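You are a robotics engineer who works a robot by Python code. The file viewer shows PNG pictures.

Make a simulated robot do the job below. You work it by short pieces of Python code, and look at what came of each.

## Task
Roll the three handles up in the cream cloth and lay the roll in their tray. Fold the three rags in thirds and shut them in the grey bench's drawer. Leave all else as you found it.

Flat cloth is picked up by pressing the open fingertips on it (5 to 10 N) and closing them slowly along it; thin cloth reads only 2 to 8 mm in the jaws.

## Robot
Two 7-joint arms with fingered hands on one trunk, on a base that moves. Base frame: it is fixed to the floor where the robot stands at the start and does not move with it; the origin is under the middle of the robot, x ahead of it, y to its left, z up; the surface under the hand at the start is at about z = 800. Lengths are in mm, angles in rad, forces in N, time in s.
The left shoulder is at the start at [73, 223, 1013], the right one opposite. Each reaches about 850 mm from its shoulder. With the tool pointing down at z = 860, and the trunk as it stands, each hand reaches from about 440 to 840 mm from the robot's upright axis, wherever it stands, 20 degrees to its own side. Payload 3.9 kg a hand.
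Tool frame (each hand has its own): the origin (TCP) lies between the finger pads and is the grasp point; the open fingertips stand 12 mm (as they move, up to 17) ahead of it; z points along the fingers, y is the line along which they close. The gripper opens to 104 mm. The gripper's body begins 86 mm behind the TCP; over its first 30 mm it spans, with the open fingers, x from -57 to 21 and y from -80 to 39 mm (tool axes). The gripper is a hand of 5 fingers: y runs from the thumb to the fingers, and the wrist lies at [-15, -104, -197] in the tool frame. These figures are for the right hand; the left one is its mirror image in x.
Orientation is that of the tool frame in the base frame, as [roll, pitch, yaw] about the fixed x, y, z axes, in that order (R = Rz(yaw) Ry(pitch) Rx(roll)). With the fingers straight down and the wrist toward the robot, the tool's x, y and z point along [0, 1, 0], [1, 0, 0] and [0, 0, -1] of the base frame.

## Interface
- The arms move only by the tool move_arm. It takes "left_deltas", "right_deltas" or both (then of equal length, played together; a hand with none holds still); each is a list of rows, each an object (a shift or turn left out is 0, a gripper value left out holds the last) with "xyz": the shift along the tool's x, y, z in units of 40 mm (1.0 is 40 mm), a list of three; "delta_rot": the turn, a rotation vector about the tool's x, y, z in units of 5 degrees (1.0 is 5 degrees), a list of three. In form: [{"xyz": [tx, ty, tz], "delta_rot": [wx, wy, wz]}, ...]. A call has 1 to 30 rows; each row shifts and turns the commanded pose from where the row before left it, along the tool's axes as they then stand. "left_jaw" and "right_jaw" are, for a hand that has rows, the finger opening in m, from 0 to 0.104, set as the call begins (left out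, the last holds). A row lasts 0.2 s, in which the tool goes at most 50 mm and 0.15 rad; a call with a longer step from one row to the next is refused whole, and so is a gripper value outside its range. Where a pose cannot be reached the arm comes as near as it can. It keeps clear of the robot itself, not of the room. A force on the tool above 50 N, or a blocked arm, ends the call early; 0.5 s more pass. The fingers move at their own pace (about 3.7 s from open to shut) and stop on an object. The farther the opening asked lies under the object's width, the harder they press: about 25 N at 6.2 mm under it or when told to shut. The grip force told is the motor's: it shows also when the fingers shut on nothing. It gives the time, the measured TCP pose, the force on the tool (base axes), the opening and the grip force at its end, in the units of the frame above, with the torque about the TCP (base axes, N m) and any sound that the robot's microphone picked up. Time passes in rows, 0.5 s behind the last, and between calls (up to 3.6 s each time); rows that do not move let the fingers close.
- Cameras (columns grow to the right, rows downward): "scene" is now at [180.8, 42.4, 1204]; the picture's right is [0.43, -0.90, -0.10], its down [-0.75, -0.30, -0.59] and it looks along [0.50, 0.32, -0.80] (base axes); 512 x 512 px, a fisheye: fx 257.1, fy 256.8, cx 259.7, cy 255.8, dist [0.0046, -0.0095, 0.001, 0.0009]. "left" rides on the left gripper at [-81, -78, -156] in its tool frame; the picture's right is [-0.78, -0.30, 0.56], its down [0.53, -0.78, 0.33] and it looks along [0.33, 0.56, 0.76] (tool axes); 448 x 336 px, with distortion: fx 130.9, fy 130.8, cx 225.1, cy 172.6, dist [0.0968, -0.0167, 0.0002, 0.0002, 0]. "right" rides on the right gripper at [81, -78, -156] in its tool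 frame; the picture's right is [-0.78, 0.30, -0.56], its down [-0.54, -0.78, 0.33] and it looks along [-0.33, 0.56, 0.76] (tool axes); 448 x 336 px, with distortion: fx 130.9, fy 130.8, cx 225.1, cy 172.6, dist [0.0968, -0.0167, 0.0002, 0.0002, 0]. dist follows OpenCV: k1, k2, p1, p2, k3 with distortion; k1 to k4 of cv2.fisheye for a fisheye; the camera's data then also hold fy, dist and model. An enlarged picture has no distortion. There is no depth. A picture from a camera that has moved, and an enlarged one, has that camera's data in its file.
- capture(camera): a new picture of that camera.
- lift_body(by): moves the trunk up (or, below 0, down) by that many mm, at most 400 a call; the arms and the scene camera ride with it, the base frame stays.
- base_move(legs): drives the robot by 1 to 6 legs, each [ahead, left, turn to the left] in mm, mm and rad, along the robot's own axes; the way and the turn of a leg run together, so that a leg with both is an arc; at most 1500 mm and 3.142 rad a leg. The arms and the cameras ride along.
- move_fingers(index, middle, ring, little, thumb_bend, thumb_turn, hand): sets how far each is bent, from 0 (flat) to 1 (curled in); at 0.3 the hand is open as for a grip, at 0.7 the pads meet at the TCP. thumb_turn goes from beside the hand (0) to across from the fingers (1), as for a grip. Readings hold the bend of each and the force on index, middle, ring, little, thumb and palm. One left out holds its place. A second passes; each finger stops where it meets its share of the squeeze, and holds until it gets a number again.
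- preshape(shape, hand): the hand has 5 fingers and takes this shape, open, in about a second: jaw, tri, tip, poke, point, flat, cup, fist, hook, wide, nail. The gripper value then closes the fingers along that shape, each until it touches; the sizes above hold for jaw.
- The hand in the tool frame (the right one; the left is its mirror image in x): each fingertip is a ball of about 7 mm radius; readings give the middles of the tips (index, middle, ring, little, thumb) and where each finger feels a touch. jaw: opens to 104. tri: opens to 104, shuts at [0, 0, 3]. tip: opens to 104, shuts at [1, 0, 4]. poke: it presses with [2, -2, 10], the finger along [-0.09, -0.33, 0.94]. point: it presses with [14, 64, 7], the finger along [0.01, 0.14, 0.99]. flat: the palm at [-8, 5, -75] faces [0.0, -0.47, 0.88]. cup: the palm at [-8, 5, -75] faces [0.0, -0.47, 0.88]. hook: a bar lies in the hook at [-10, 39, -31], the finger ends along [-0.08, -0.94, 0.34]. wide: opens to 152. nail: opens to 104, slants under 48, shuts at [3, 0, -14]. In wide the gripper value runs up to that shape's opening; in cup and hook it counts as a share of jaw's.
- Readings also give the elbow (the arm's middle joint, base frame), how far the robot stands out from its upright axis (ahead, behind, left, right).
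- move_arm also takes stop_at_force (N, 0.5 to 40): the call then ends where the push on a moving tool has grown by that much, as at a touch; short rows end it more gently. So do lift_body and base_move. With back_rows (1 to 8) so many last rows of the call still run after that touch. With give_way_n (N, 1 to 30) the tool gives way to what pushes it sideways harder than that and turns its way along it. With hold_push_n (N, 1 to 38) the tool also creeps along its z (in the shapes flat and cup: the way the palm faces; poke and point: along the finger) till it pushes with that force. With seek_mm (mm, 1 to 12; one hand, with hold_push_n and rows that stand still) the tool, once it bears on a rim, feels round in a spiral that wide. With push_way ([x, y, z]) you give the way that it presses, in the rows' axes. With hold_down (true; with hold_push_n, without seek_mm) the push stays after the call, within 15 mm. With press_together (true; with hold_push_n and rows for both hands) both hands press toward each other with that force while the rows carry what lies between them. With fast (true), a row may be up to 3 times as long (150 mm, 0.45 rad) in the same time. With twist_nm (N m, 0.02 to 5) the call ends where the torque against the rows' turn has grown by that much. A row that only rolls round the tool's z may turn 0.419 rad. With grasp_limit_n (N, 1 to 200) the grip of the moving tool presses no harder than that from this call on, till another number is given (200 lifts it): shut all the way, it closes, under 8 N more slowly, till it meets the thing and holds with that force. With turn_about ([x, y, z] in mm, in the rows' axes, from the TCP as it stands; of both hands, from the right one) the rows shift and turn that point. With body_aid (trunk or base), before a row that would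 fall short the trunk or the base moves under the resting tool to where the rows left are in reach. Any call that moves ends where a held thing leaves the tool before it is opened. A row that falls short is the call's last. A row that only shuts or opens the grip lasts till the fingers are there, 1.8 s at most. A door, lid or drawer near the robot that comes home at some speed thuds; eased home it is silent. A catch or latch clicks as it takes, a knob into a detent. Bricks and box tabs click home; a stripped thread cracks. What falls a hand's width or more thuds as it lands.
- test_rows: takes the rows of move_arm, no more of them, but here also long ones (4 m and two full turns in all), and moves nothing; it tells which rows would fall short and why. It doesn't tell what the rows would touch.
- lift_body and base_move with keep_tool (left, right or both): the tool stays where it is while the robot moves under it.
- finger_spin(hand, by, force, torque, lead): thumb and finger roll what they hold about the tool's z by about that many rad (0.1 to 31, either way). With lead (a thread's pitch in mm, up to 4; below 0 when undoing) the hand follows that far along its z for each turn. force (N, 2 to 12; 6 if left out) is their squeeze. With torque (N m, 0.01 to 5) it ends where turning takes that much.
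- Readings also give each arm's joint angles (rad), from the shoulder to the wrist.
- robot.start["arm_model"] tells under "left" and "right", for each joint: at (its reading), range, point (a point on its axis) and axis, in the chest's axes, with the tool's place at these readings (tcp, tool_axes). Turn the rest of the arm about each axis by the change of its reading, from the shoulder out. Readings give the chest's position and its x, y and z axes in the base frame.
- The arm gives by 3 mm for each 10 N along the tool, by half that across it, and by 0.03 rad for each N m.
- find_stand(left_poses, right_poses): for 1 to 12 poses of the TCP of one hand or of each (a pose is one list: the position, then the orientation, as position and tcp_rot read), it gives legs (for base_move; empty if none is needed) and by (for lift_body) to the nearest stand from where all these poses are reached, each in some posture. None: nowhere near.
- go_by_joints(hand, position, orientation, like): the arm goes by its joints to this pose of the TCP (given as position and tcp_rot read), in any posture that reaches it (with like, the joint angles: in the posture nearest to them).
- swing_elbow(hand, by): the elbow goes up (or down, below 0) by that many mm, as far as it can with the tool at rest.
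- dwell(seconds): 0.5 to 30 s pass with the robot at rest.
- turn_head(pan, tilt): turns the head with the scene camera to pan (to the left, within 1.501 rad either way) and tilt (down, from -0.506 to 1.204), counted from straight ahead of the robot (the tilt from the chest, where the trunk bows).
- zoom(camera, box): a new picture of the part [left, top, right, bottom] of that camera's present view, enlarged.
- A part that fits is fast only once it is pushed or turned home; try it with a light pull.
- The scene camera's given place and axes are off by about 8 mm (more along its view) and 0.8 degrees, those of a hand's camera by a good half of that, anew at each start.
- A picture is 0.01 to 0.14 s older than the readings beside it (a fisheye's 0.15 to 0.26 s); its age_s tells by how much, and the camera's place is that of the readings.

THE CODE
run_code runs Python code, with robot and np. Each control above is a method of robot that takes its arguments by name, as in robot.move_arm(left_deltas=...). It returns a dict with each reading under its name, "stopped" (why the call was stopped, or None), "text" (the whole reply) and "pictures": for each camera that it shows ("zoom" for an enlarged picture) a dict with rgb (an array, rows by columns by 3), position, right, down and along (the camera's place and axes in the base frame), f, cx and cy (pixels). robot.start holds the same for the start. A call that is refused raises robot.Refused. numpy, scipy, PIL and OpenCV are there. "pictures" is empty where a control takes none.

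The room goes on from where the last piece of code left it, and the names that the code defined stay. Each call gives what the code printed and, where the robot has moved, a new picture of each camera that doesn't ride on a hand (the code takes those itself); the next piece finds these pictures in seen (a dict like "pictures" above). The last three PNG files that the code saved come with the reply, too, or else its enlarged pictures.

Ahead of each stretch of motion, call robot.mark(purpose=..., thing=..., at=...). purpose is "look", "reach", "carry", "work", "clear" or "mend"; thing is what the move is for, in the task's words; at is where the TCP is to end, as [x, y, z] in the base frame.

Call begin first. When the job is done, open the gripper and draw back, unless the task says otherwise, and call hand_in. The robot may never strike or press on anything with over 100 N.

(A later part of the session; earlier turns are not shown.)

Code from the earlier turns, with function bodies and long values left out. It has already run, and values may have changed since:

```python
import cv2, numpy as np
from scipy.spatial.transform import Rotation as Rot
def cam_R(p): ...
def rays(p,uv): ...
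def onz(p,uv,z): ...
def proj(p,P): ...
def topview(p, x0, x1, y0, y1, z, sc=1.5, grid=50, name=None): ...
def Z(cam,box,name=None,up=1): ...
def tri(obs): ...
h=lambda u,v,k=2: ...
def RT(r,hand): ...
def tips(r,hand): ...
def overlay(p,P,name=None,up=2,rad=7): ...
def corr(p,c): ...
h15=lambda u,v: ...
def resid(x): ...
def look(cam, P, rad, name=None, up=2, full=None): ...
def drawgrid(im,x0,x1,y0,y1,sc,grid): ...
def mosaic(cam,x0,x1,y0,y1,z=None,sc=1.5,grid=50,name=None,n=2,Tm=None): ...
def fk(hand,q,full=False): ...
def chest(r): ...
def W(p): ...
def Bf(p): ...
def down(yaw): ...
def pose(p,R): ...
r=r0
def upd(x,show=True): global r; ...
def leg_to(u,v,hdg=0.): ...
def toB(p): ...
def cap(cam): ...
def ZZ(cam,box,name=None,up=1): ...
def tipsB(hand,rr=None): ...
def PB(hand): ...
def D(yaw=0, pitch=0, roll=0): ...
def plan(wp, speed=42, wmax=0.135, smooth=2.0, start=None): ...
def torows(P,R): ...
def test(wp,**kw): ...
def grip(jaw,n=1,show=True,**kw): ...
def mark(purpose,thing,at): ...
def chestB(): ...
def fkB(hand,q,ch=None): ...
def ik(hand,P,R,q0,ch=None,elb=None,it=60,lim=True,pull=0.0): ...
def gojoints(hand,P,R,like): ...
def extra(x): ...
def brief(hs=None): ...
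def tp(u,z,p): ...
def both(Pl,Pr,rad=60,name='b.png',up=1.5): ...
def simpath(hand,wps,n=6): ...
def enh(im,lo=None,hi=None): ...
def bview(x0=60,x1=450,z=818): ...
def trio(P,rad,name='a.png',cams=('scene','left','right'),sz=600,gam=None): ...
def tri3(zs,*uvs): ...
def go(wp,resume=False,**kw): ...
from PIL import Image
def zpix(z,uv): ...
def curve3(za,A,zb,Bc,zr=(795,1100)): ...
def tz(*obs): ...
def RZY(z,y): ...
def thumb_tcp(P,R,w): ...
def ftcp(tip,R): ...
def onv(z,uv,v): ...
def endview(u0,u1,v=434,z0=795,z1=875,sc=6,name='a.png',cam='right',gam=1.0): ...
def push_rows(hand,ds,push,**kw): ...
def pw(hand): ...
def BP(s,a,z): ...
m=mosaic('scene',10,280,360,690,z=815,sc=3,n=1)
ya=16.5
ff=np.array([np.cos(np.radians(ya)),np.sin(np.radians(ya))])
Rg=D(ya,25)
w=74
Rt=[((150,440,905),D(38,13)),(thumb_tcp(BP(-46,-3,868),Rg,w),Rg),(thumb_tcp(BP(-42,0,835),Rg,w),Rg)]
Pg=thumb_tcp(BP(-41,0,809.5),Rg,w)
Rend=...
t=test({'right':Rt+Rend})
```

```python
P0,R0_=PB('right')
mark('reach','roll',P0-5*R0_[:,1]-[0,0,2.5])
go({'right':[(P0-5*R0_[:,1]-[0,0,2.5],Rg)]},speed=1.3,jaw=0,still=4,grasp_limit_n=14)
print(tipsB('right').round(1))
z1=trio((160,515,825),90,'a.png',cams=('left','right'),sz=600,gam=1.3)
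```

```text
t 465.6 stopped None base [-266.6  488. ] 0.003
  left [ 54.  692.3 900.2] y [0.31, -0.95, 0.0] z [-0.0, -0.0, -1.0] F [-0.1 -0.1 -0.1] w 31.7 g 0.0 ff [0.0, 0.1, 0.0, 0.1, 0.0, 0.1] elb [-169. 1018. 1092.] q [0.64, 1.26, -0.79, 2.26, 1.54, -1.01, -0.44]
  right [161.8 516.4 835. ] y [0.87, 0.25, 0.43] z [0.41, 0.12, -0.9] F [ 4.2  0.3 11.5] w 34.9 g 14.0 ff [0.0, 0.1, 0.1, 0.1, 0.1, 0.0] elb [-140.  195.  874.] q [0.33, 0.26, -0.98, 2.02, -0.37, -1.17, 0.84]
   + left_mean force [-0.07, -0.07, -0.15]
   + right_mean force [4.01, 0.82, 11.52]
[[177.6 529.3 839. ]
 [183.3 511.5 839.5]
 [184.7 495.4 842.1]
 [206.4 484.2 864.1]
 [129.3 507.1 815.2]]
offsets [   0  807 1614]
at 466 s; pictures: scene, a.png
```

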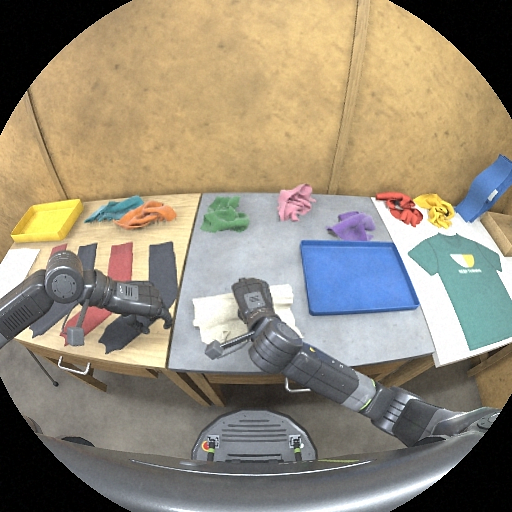

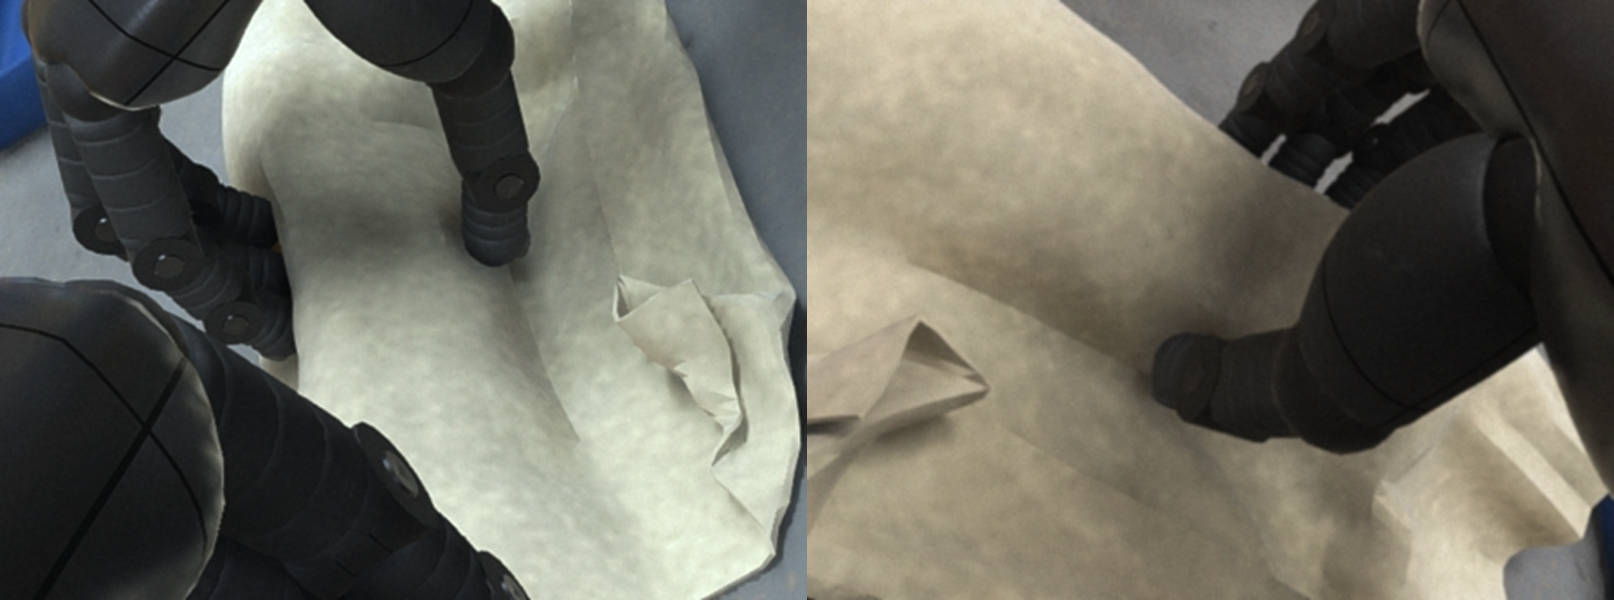

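```python
P0,R0_=PB('right')
mark('carry','roll',[240,183,833])
go({'right':[(P0+[0,0,8],Rg),(P0+[0,0,26],Rg)]},speed=[3,6])
print(tipsB('right').round(1))
z1=trio((160,515,845),130,'a.png',cams=('scene','left'),sz=650,gam=1.3)
look('right',(150,560,840),100,'b.png')
```

```text
t 467.7 stopped None base [-266.6  488. ] 0.003
  left [ 54.6 692.4 900.1] y [0.31, -0.95, 0.0] z [-0.0, -0.0, -1.0] F [-0.1 -0.1 -0.1] w 31.7 g 0.1 ff [0.0, 0.0, 0.0, 0.1, 0.0, 0.0] elb [-169. 1018. 1092.] q [0.65, 1.26, -0.79, 2.26, 1.54, -1.01, -0.44]
  right [160.6 515.8 852.8] y [0.87, 0.26, 0.41] z [0.4, 0.11, -0.91] F [ 0.2 -0.  -2.3] w 18.2 g 14.0 ff [0.0, 0.1, 0.0, 0.0, 0.1, 0.0] elb [-129.  198.  878.] q [0.37, 0.25, -0.98, 2.07, -0.32, -1.25, 0.81]
[[169.7 524.8 852.1]
 [173.2 508.  853.2]
 [176.2 490.5 855.2]
 [195.9 481.  877.7]
 [137.6 509.4 837.2]]
offsets [   0  650 1524]
at 469 s; pictures: scene, a.png, b.png
```

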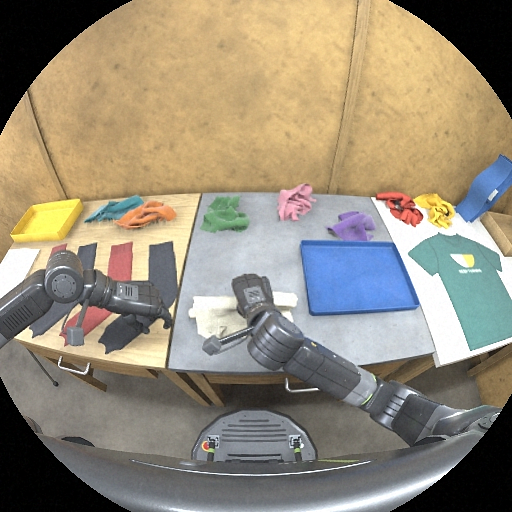

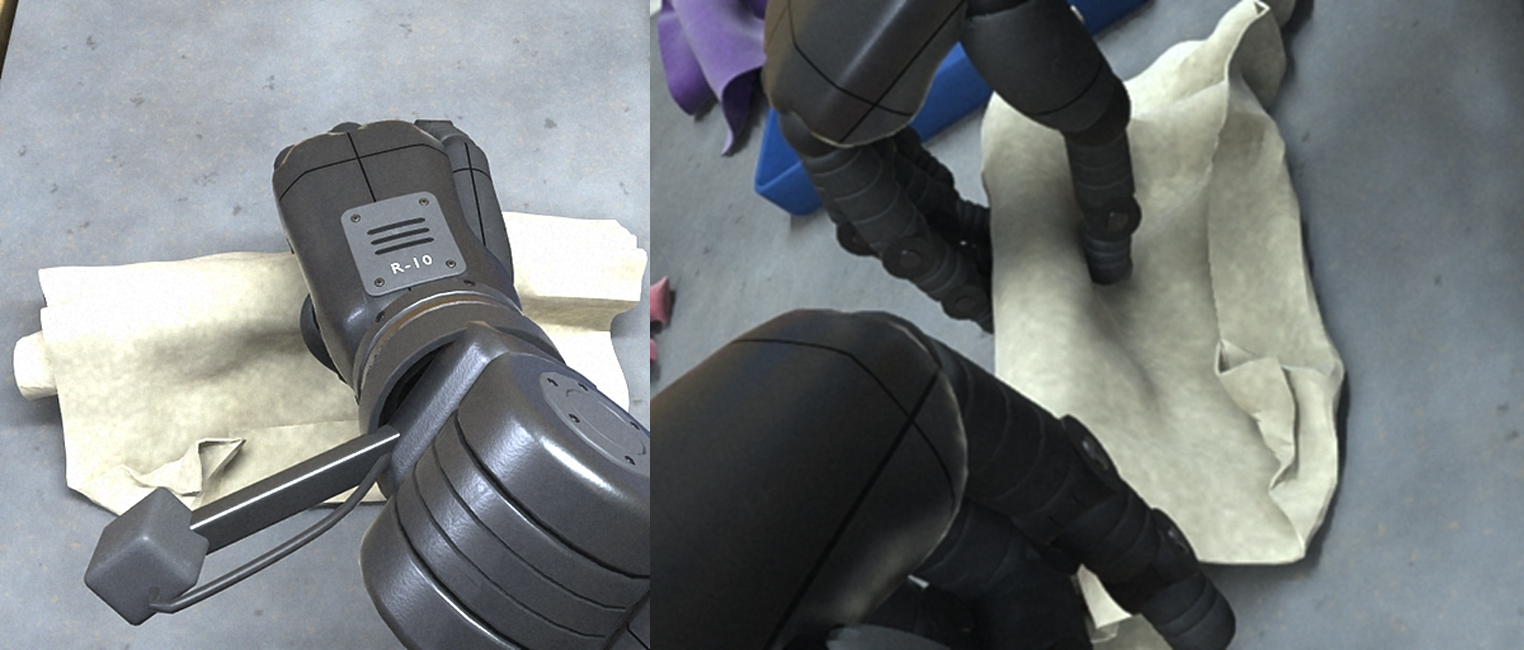

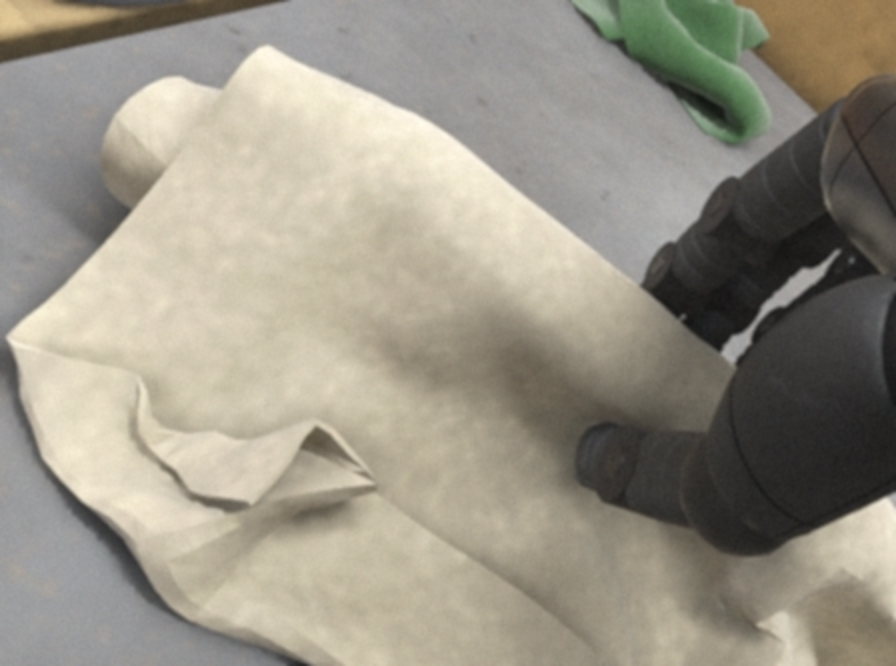

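```python
look('scene',(165,420,845),70,'a.png',up=1.6)
z1=trio((135,615,840),55,'b.png',cams=('scene','left'),sz=650,gam=1.3)
z2=trio((160,430,845),90,'c.png',cams=('left','right'),sz=600,gam=1.3)
print(r['right_ft_torque'])
```

```text
offsets [   0  650 1524]
offsets [   0  807 1614]
[0.0, -0.03, 0.03]
at 469 s; pictures: a.png, b.png, c.png
```

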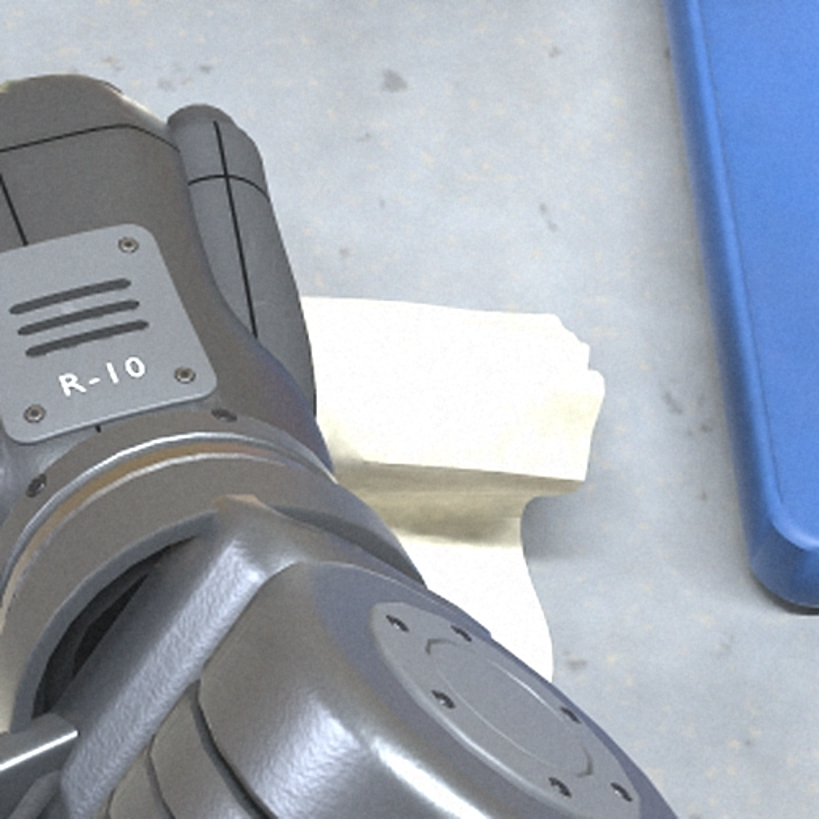

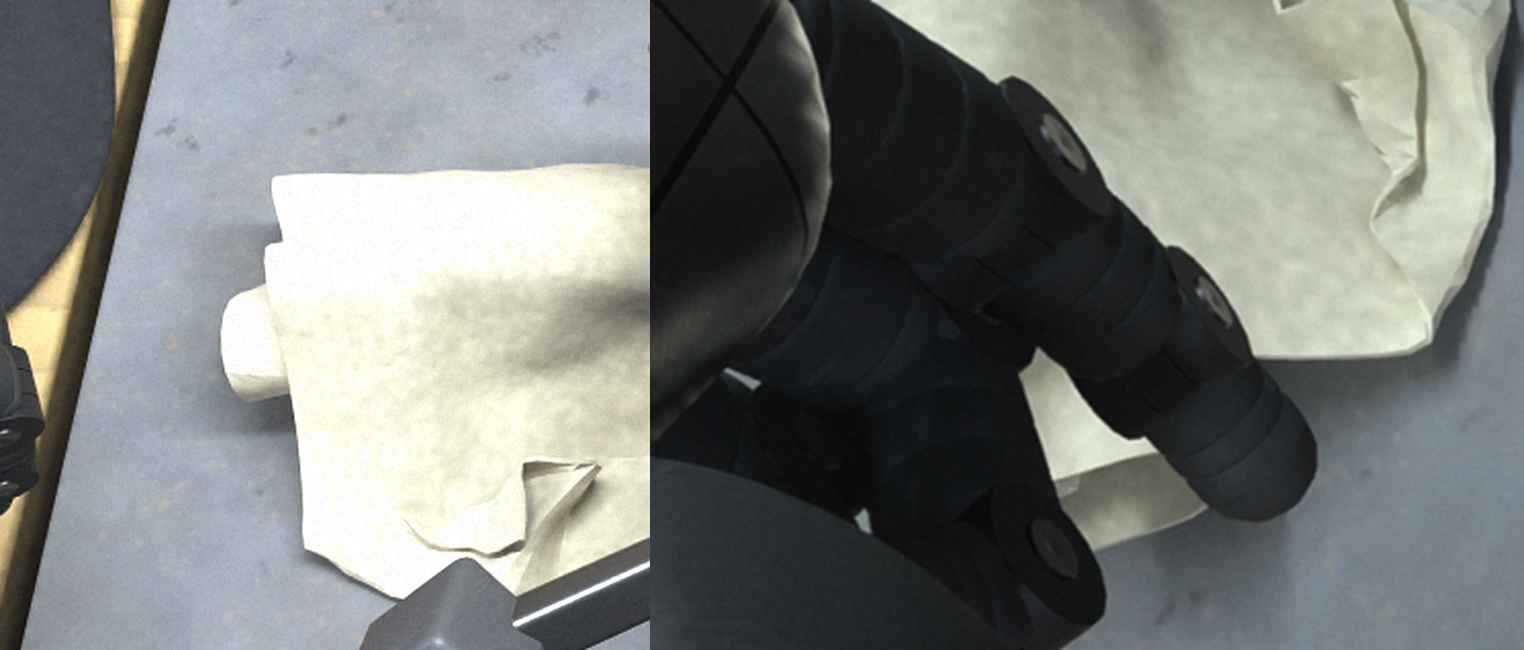

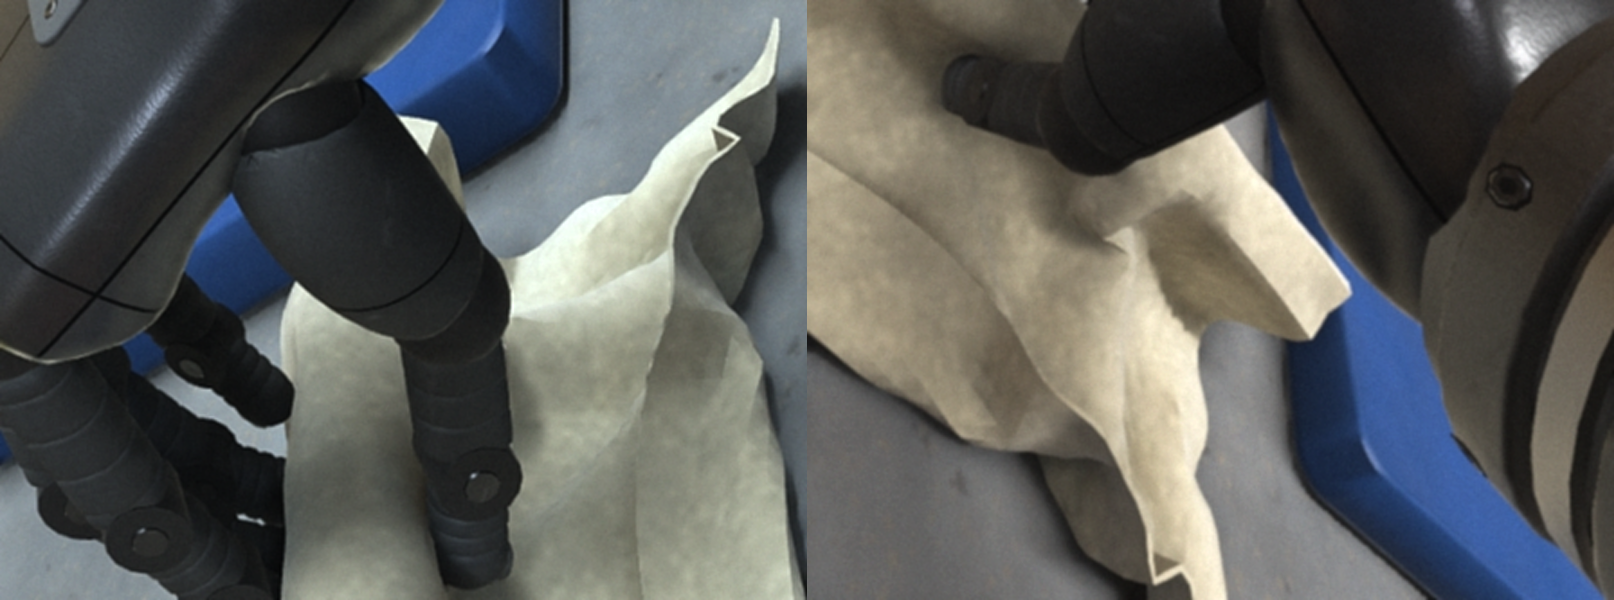

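```python
go({'right':[((165,512,895),D(16.5,20)),((190,470,928),D(15,2)),((220,395,935),D(12,-18))]},speed=[14,20,24],wmax=0.08)
print(tipsB('right').round(1), r['right_ft_torque'])
z1=trio((215,395,905),150,'a.png',cams=('scene','left'),sz=650,gam=1.3)
look('right',(215,430,905),120,'b.png')
```

```text
t 472.7 stopped None base [-266.6  488. ] 0.003
  left [ 55.1 692.4 899.4] y [0.31, -0.95, 0.0] z [-0.0, -0.0, -1.0] F [0.  0.  0.1] w 31.7 g 0.1 ff [0.0, 0.1, 0.0, 0.1, 0.1, 0.0] elb [-169. 1018. 1092.] q [0.64, 1.26, -0.79, 2.26, 1.54, -1.01, -0.44]
  right [220.2 395.9 935.2] y [0.93, 0.2, -0.31] z [-0.31, -0.06, -0.95] F [ 0.   0.1 -2.5] w 2.9 g 14.3 ff [0.1, 0.0, 0.0, 0.0, 0.4, 0.0] elb [  17.  172. 1002.] q [0.97, 0.32, -0.74, 1.71, 0.72, -1.88, 0.62]
   + right_touch [None, None, None, None, [0.8, -23.6, 1.9]]
[[225.6 400.  927.5]
 [225.  387.1 927.7]
 [230.8 370.7 934.1]
 [235.4 355.6 946.2]
 [190.5 391.6 941. ]] [-0.01, -0.02, 0.01]
offsets [   0  650 1524]
at 474 s; pictures: scene, a.png, b.png
```

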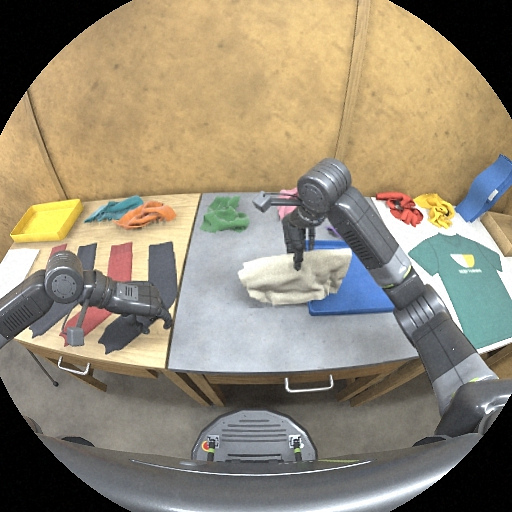

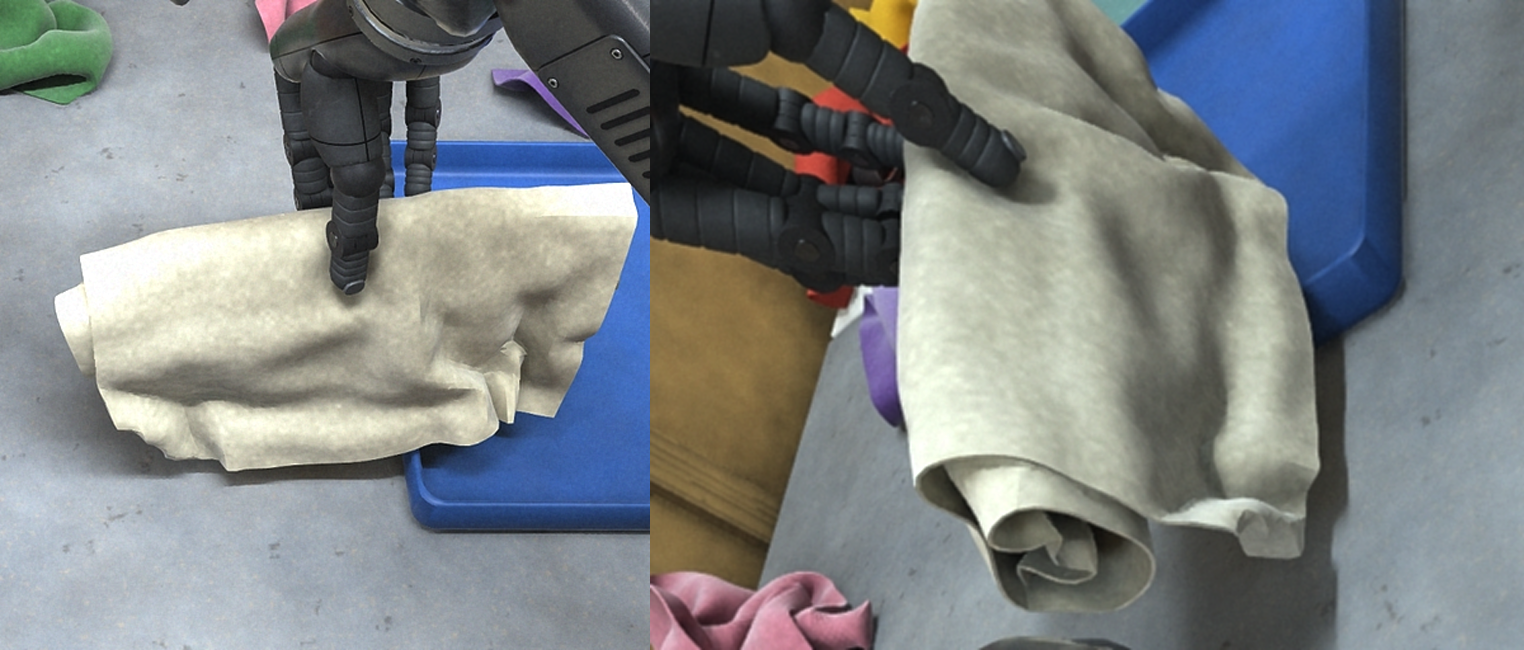

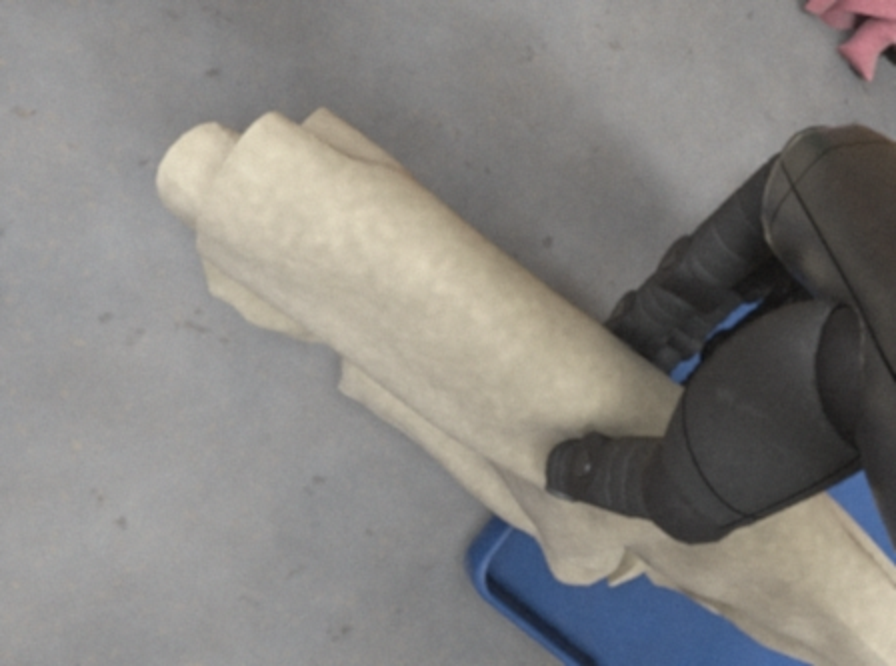

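```python
zl=look('left',(190,520,900),70,'a.png',up=2); zs_=look('scene',(190,500,900),70,'b.png',up=1.5)
print(tri3(z1,(82,257),(918,480)))
print(tri3(z1,(118,428),(1305,555)), tri3(z1,(113,428),(1250,555)))
endview(120,260,v=520,z0=820,z1=960,cam='left',name='c.png');
```

```text
(array([205.2, 508.9, 934.1]), array([0., 0.]))
(array([165.3, 491.4, 837.9]), array([9.4, 9.4])) (array([167.9, 495.3, 848.7]), array([1.3, 1.3]))
at 475 s; pictures: a.png, b.png, c.png
```

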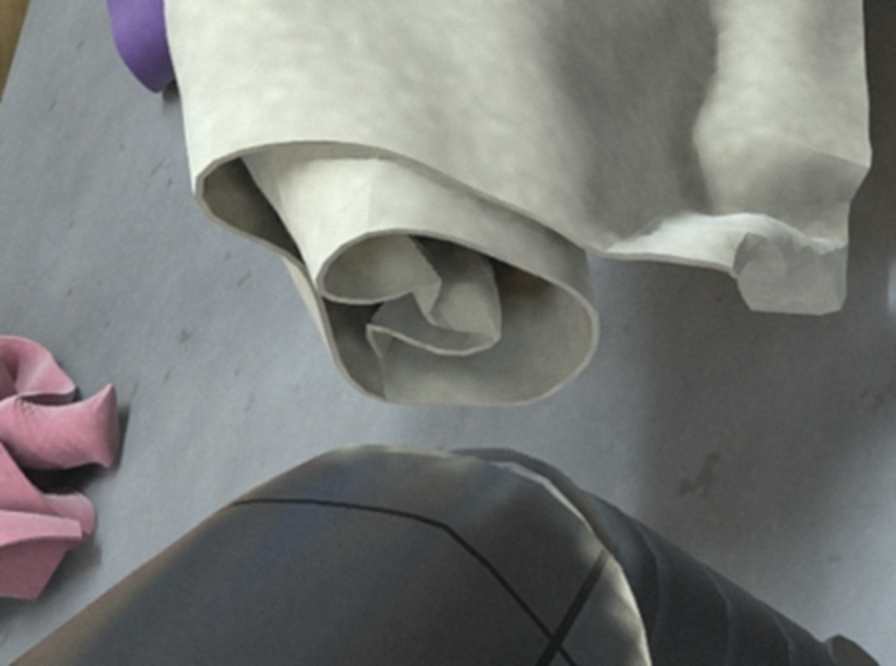

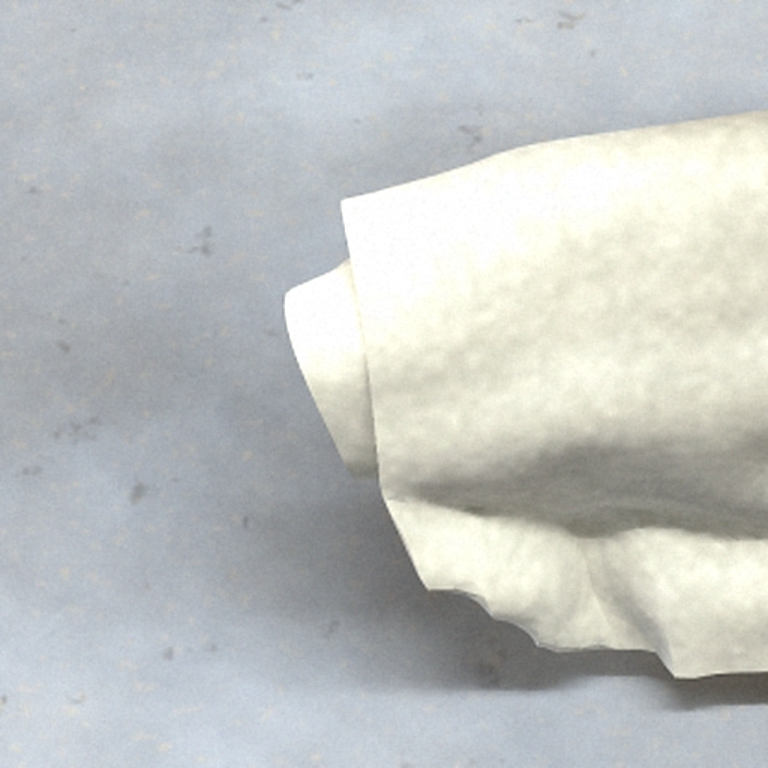

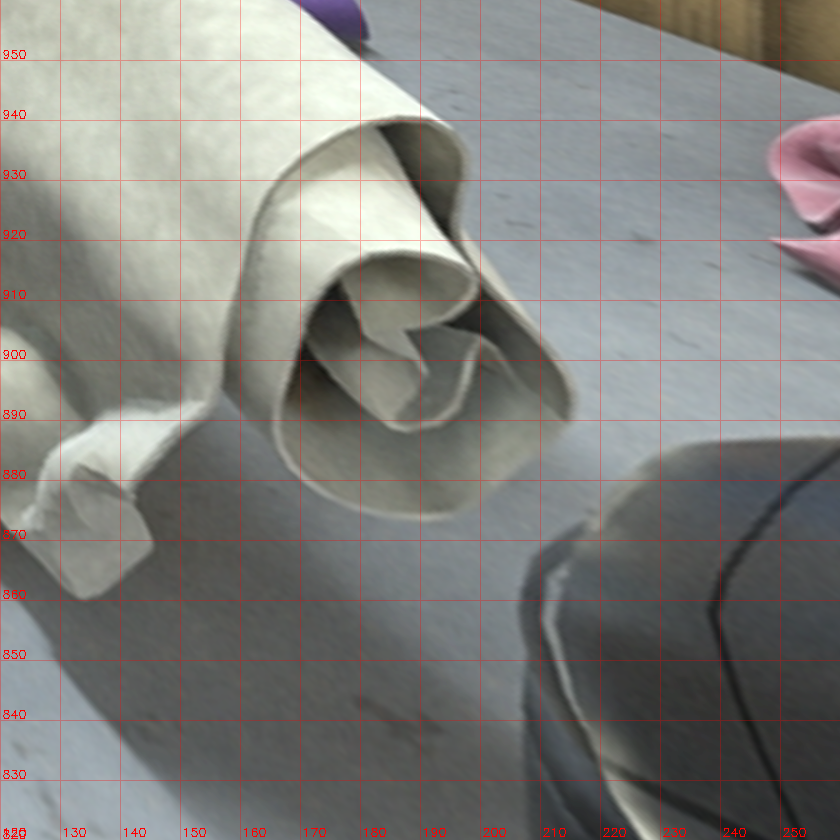

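```python
zr=look('scene',(215,280,930),70,'a.png',up=1.5)
for z in (940,955,970): print(z,onz(z1[0],zpix(z1[0],[(82,257),(165,232),(300,211),(430,193),(632,185)]),z).round())
z2=trio((215,290,930),80,'b.png',cams=('scene','left','right'),sz=450,gam=1.3)
```

```text
940 [[200. 509. 940.]
 [215. 472. 940.]
 [228. 410. 940.]
 [239. 348. 940.]
 [244. 252. 940.]]
955 [[188. 508. 955.]
 [202. 472. 955.]
 [214. 412. 955.]
 [225. 353. 955.]
 [230. 260. 955.]]
970 [[175. 507. 970.]
 [189. 472. 970.]
 [201. 415. 970.]
 [211. 357. 970.]
 [216. 268. 970.]]
offsets [   0  450 1055 1660]
at 475 s; pictures: a.png, b.png
```

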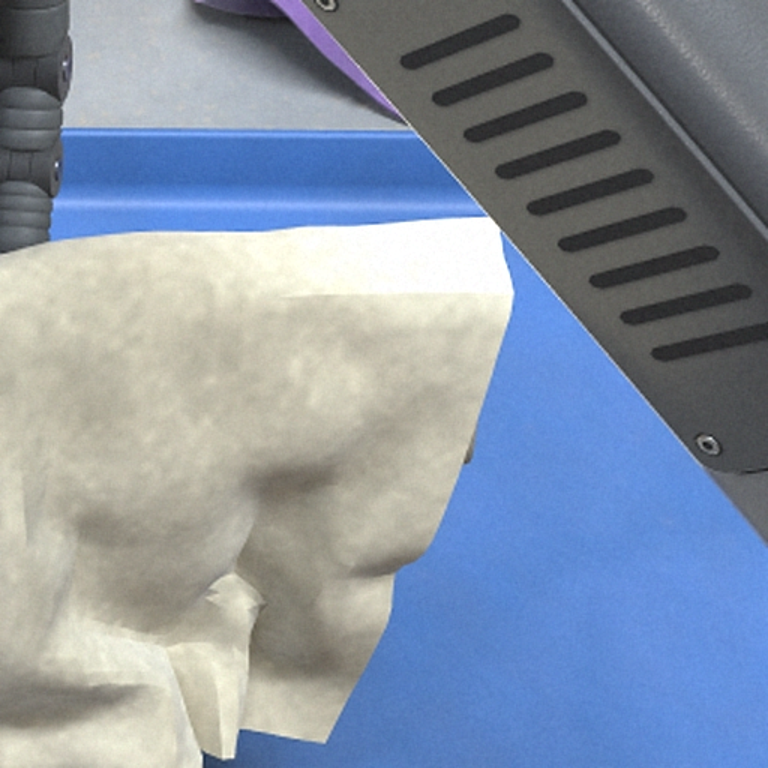

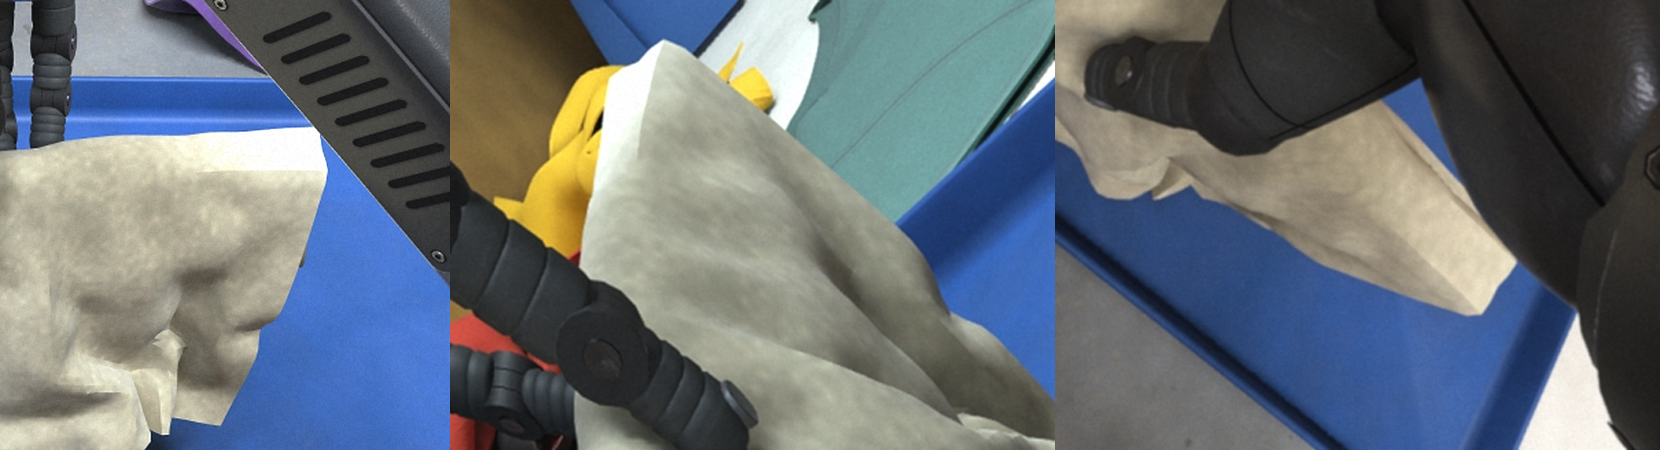

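```python
print(tri3(z2,(327,172),(662,40),(1480,315)))
print(tri3(z2,(222,425),(1165,195)) )
print(tri3(z2,(262,325),(945,315)))
```

```text
(array([207.4, 265.6, 960.4]), array([0.6, 1.2, 0.8]))
(array([180.1, 283.4, 836.1]), array([8., 8.]))
(array([200.7, 268.3, 881.2]), array([0.4, 0.4]))
at 475 s; pictures: none, as the robot has not moved
```

```python
Rc=Rot.from_euler('x',5,degrees=True).as_matrix()@D(9,-20)
Rt=[((270,300,938),Rc),((325,205,935),Rc),((330,187,910),Rc),((318,187,886),Rc),((288,187,872),Rc),((258,187,866),Rc)]
t=test({'right':Rt+[((250,187,840),Rc)]})
if 'every row is in reach' in t['text']:
    mark('carry','roll',[252,187,842])
    go({'right':Rt},speed=[28,28,18,14,12,12])
    print(tipsB('right').round(1), r['right_ft_torque'])
    z1=trio((255,187,840),150,'a.png',cams=('scene','left'),sz=650,gam=1.3)
    look('right',(255,220,835),120,'b.png')
```

```text
11 rows: every row is in reach
right fingertips at the last pose, as now bent (base frame): [[732.0, 283.0, 833.0], [734.0, 270.0, 832.0], [740.0, 253.0, 836.0], [745.0, 237.0, 847.0], [699.0, 271.0, 846.0]]
t 480.1 stopped None base [-266.6  488. ] 0.003
  left [ 55.  691.4 899.6] y [0.31, -0.95, 0.0] z [-0.0, -0.0, -1.0] F [-0.1  0.3  0.1] w 31.7 g 0.0 ff [0.1, 0.1, 0.1, 0.0, 0.1, 0.0] elb [-169. 1018. 1092.] q [0.64, 1.26, -0.79, 2.26, 1.54, -1.01, -0.44]
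  right [258.6 186.4 866.2] y [0.93, 0.18, -0.33] z [-0.34, 0.03, -0.94] F [ 0.  -0.5 -2.1] w 1.6 g 14.3 ff [0.1, 0.0, 0.0, 0.0, 0.5, 0.0] elb [ -51.   59. 1010.] q [0.83, 0.71, -0.58, 1.46, 0.95, -1.54, 0.22]
   + right_touch [None, None, None, None, [2.5, -23.4, 2.2]]
[[264.  190.7 858.7]
 [263.9 176.2 857.3]
 [267.7 160.8 862.8]
 [271.9 144.6 873.5]
 [228.9 184.  872.3]] [0.09, 0.03, 0.05]
offsets [   0  650 1524]
at 480 s; pictures: scene, a.png, b.png
```

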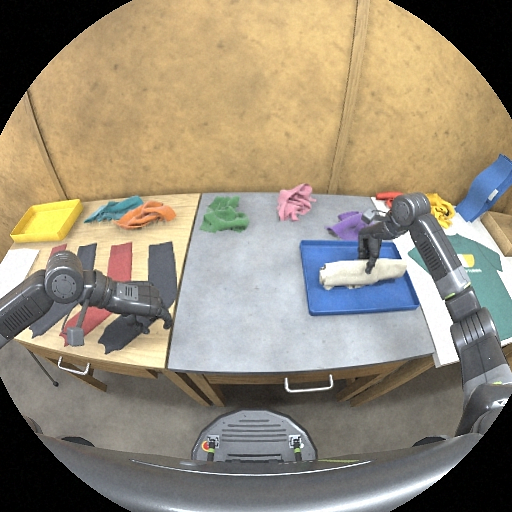

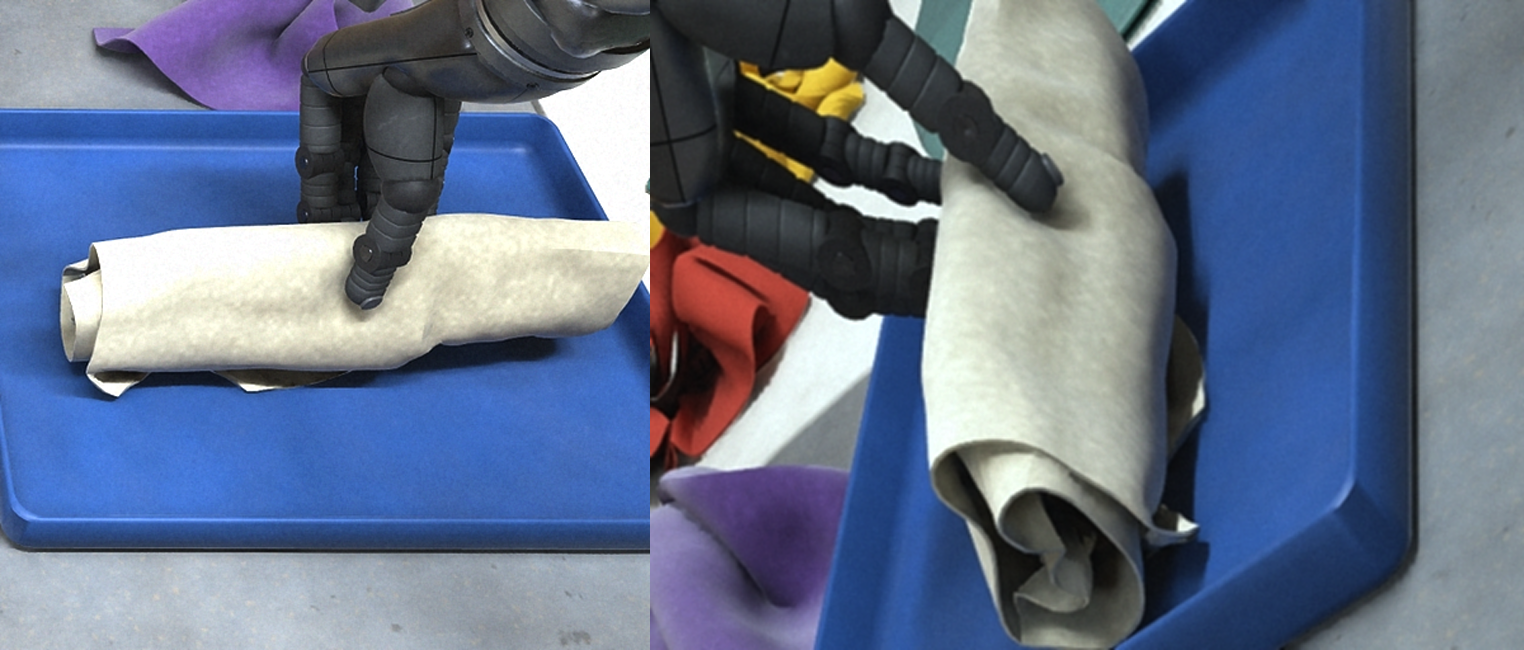

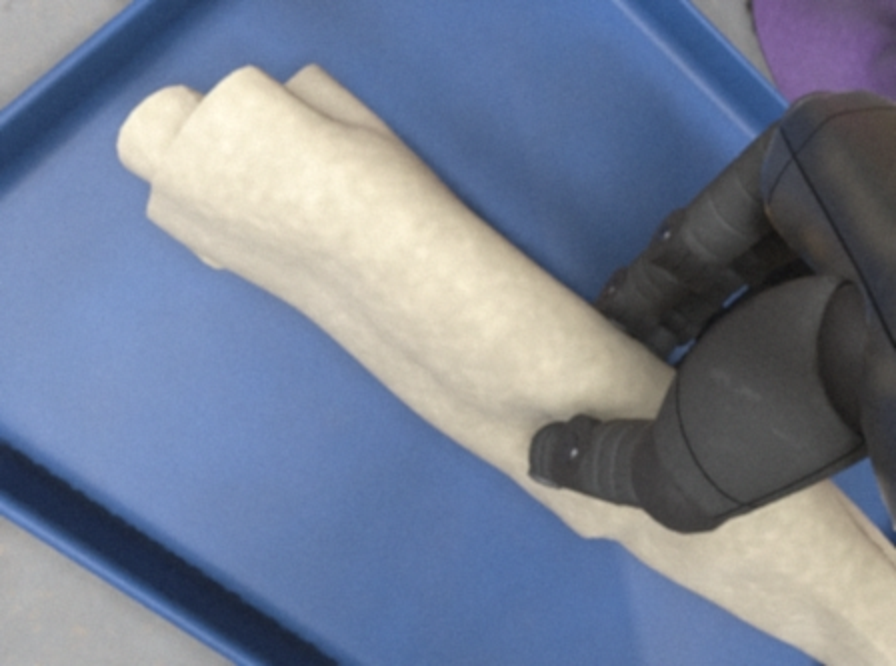

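```python
go({'right':[((253,186.5,840),Rc)]},speed=5,stop_at_force=3.0)
print(tipsB('right').round(1), r['right_ft_torque'])
z1=trio((250,187,830),150,'a.png',cams=('scene','left'),sz=650,gam=1.3)
```

```text
t 482.3 stopped stopped in row 7 (right hand): the force on the tool changed by as much as was asked; the commanded pose now lies on the row's line, as far along as the tool got base [-266.6  488. ] 0.003
  left [ 54.8 691.6 899.6] y [0.31, -0.95, 0.0] z [-0.0, -0.0, -1.0] F [-0.1  0.3 -0.2] w 31.7 g 0.1 ff [0.1, 0.1, 0.0, 0.0, 0.1, 0.0] elb [-169. 1018. 1092.] q [0.64, 1.26, -0.79, 2.26, 1.54, -1.01, -0.44]
  right [255.6 186.7 848.7] y [0.93, 0.18, -0.33] z [-0.34, 0.03, -0.94] F [ 0.9 -0.1 -0.4] w 1.6 g 14.0 ff [0.1, 0.0, 0.0, 0.0, 0.5, 0.0] elb [ -56.   60. 1004.] q [0.8, 0.71, -0.58, 1.45, 0.94, -1.5, 0.22]
   + right_touch [None, None, None, None, [2.3, -22.9, 2.3]]
   + stopped in row 7 (right hand) the force on the tool changed by as much as was asked; the commanded pose now lies on the row's line, as far along as the tool got
[[261.1 189.5 841.6]
 [259.5 176.4 840.3]
 [263.4 161.1 846. ]
 [268.9 144.9 856. ]
 [225.2 183.9 853.8]] [0.02, 0.04, 0.04]
offsets [   0  650 1524]
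at 483 s; pictures: scene, a.png
```

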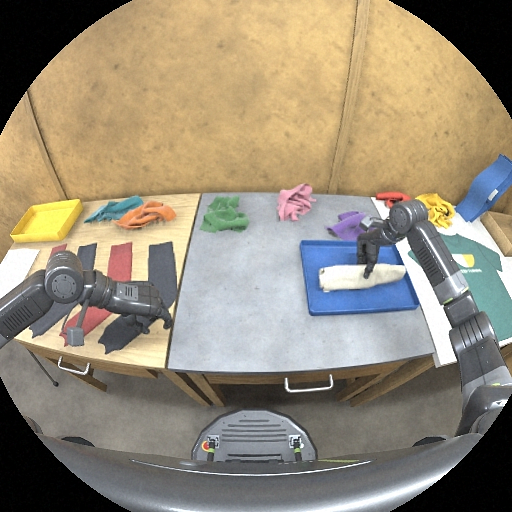

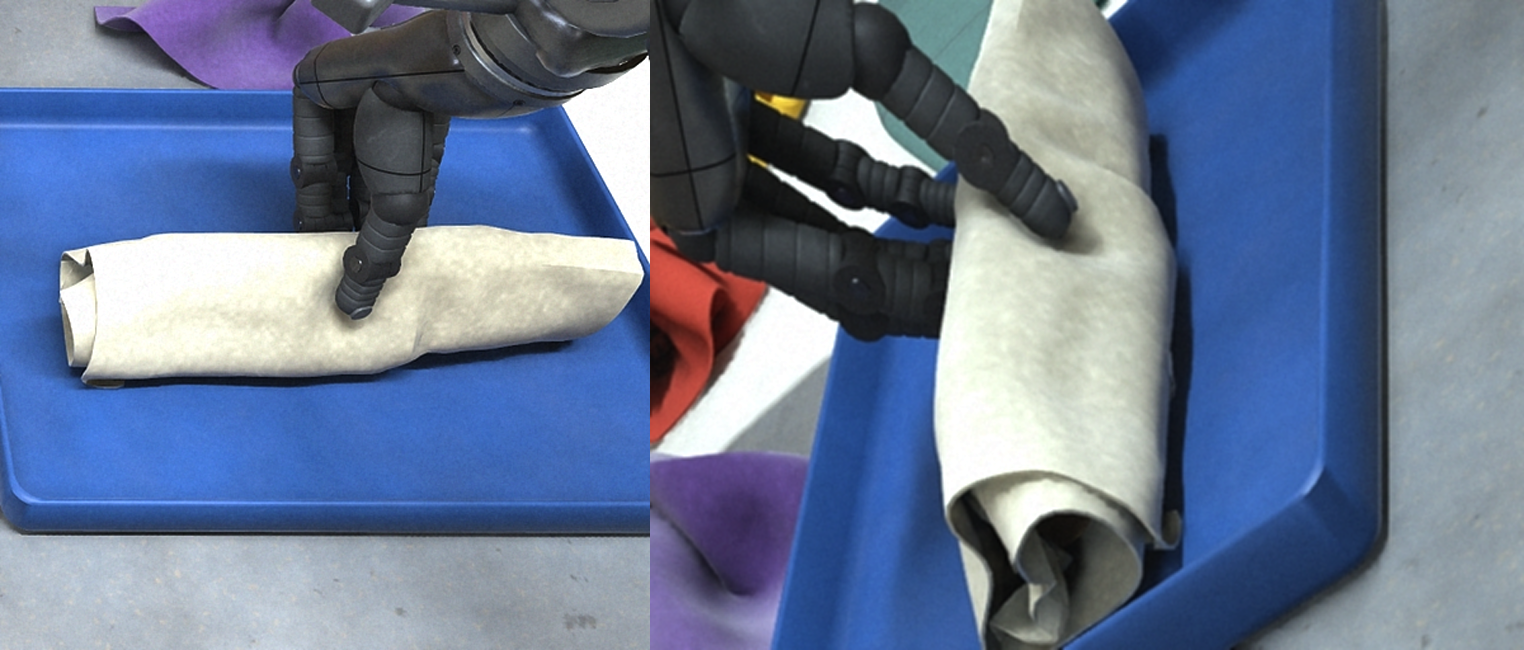

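```python
go({'right':[((262,186.5,843),Rc)]},speed=3,stop_at_force=3.0)
z1=trio((250,187,830),150,'a.png',cams=('scene','left'),sz=650,gam=1.3)
```

```text
t 487.8 stopped stopped in row 5 (right hand): the force on the tool changed by as much as was asked; the commanded pose now lies on the row's line, as far along as the tool got base [-266.6  488. ] 0.003
  left [ 54.7 691.5 899.7] y [0.31, -0.95, 0.0] z [-0.0, -0.0, -1.0] F [ 0.   0.1 -0.1] w 31.7 g 0.0 ff [0.0, 0.0, 0.0, 0.0, 0.1, 0.1] elb [-169. 1018. 1092.] q [0.64, 1.26, -0.79, 2.26, 1.54, -1.01, -0.44]
  right [258.6 186.7 847.4] y [0.93, 0.18, -0.33] z [-0.33, 0.03, -0.94] F [ 0.6 -0.4  1.2] w 1.6 g 14.1 ff [0.2, 0.1, 0.1, 0.0, 0.7, 0.0] elb [ -54.   61. 1004.] q [0.8, 0.7, -0.58, 1.44, 0.94, -1.5, 0.21]
   + right_touch [None, None, None, None, [2.2, -22.7, 2.5]]
   + stopped in row 5 (right hand) the force on the tool changed by as much as was asked; the commanded pose now lies on the row's line, as far along as the tool got
offsets [   0  650 1524]
at 488 s; pictures: scene, a.png
```

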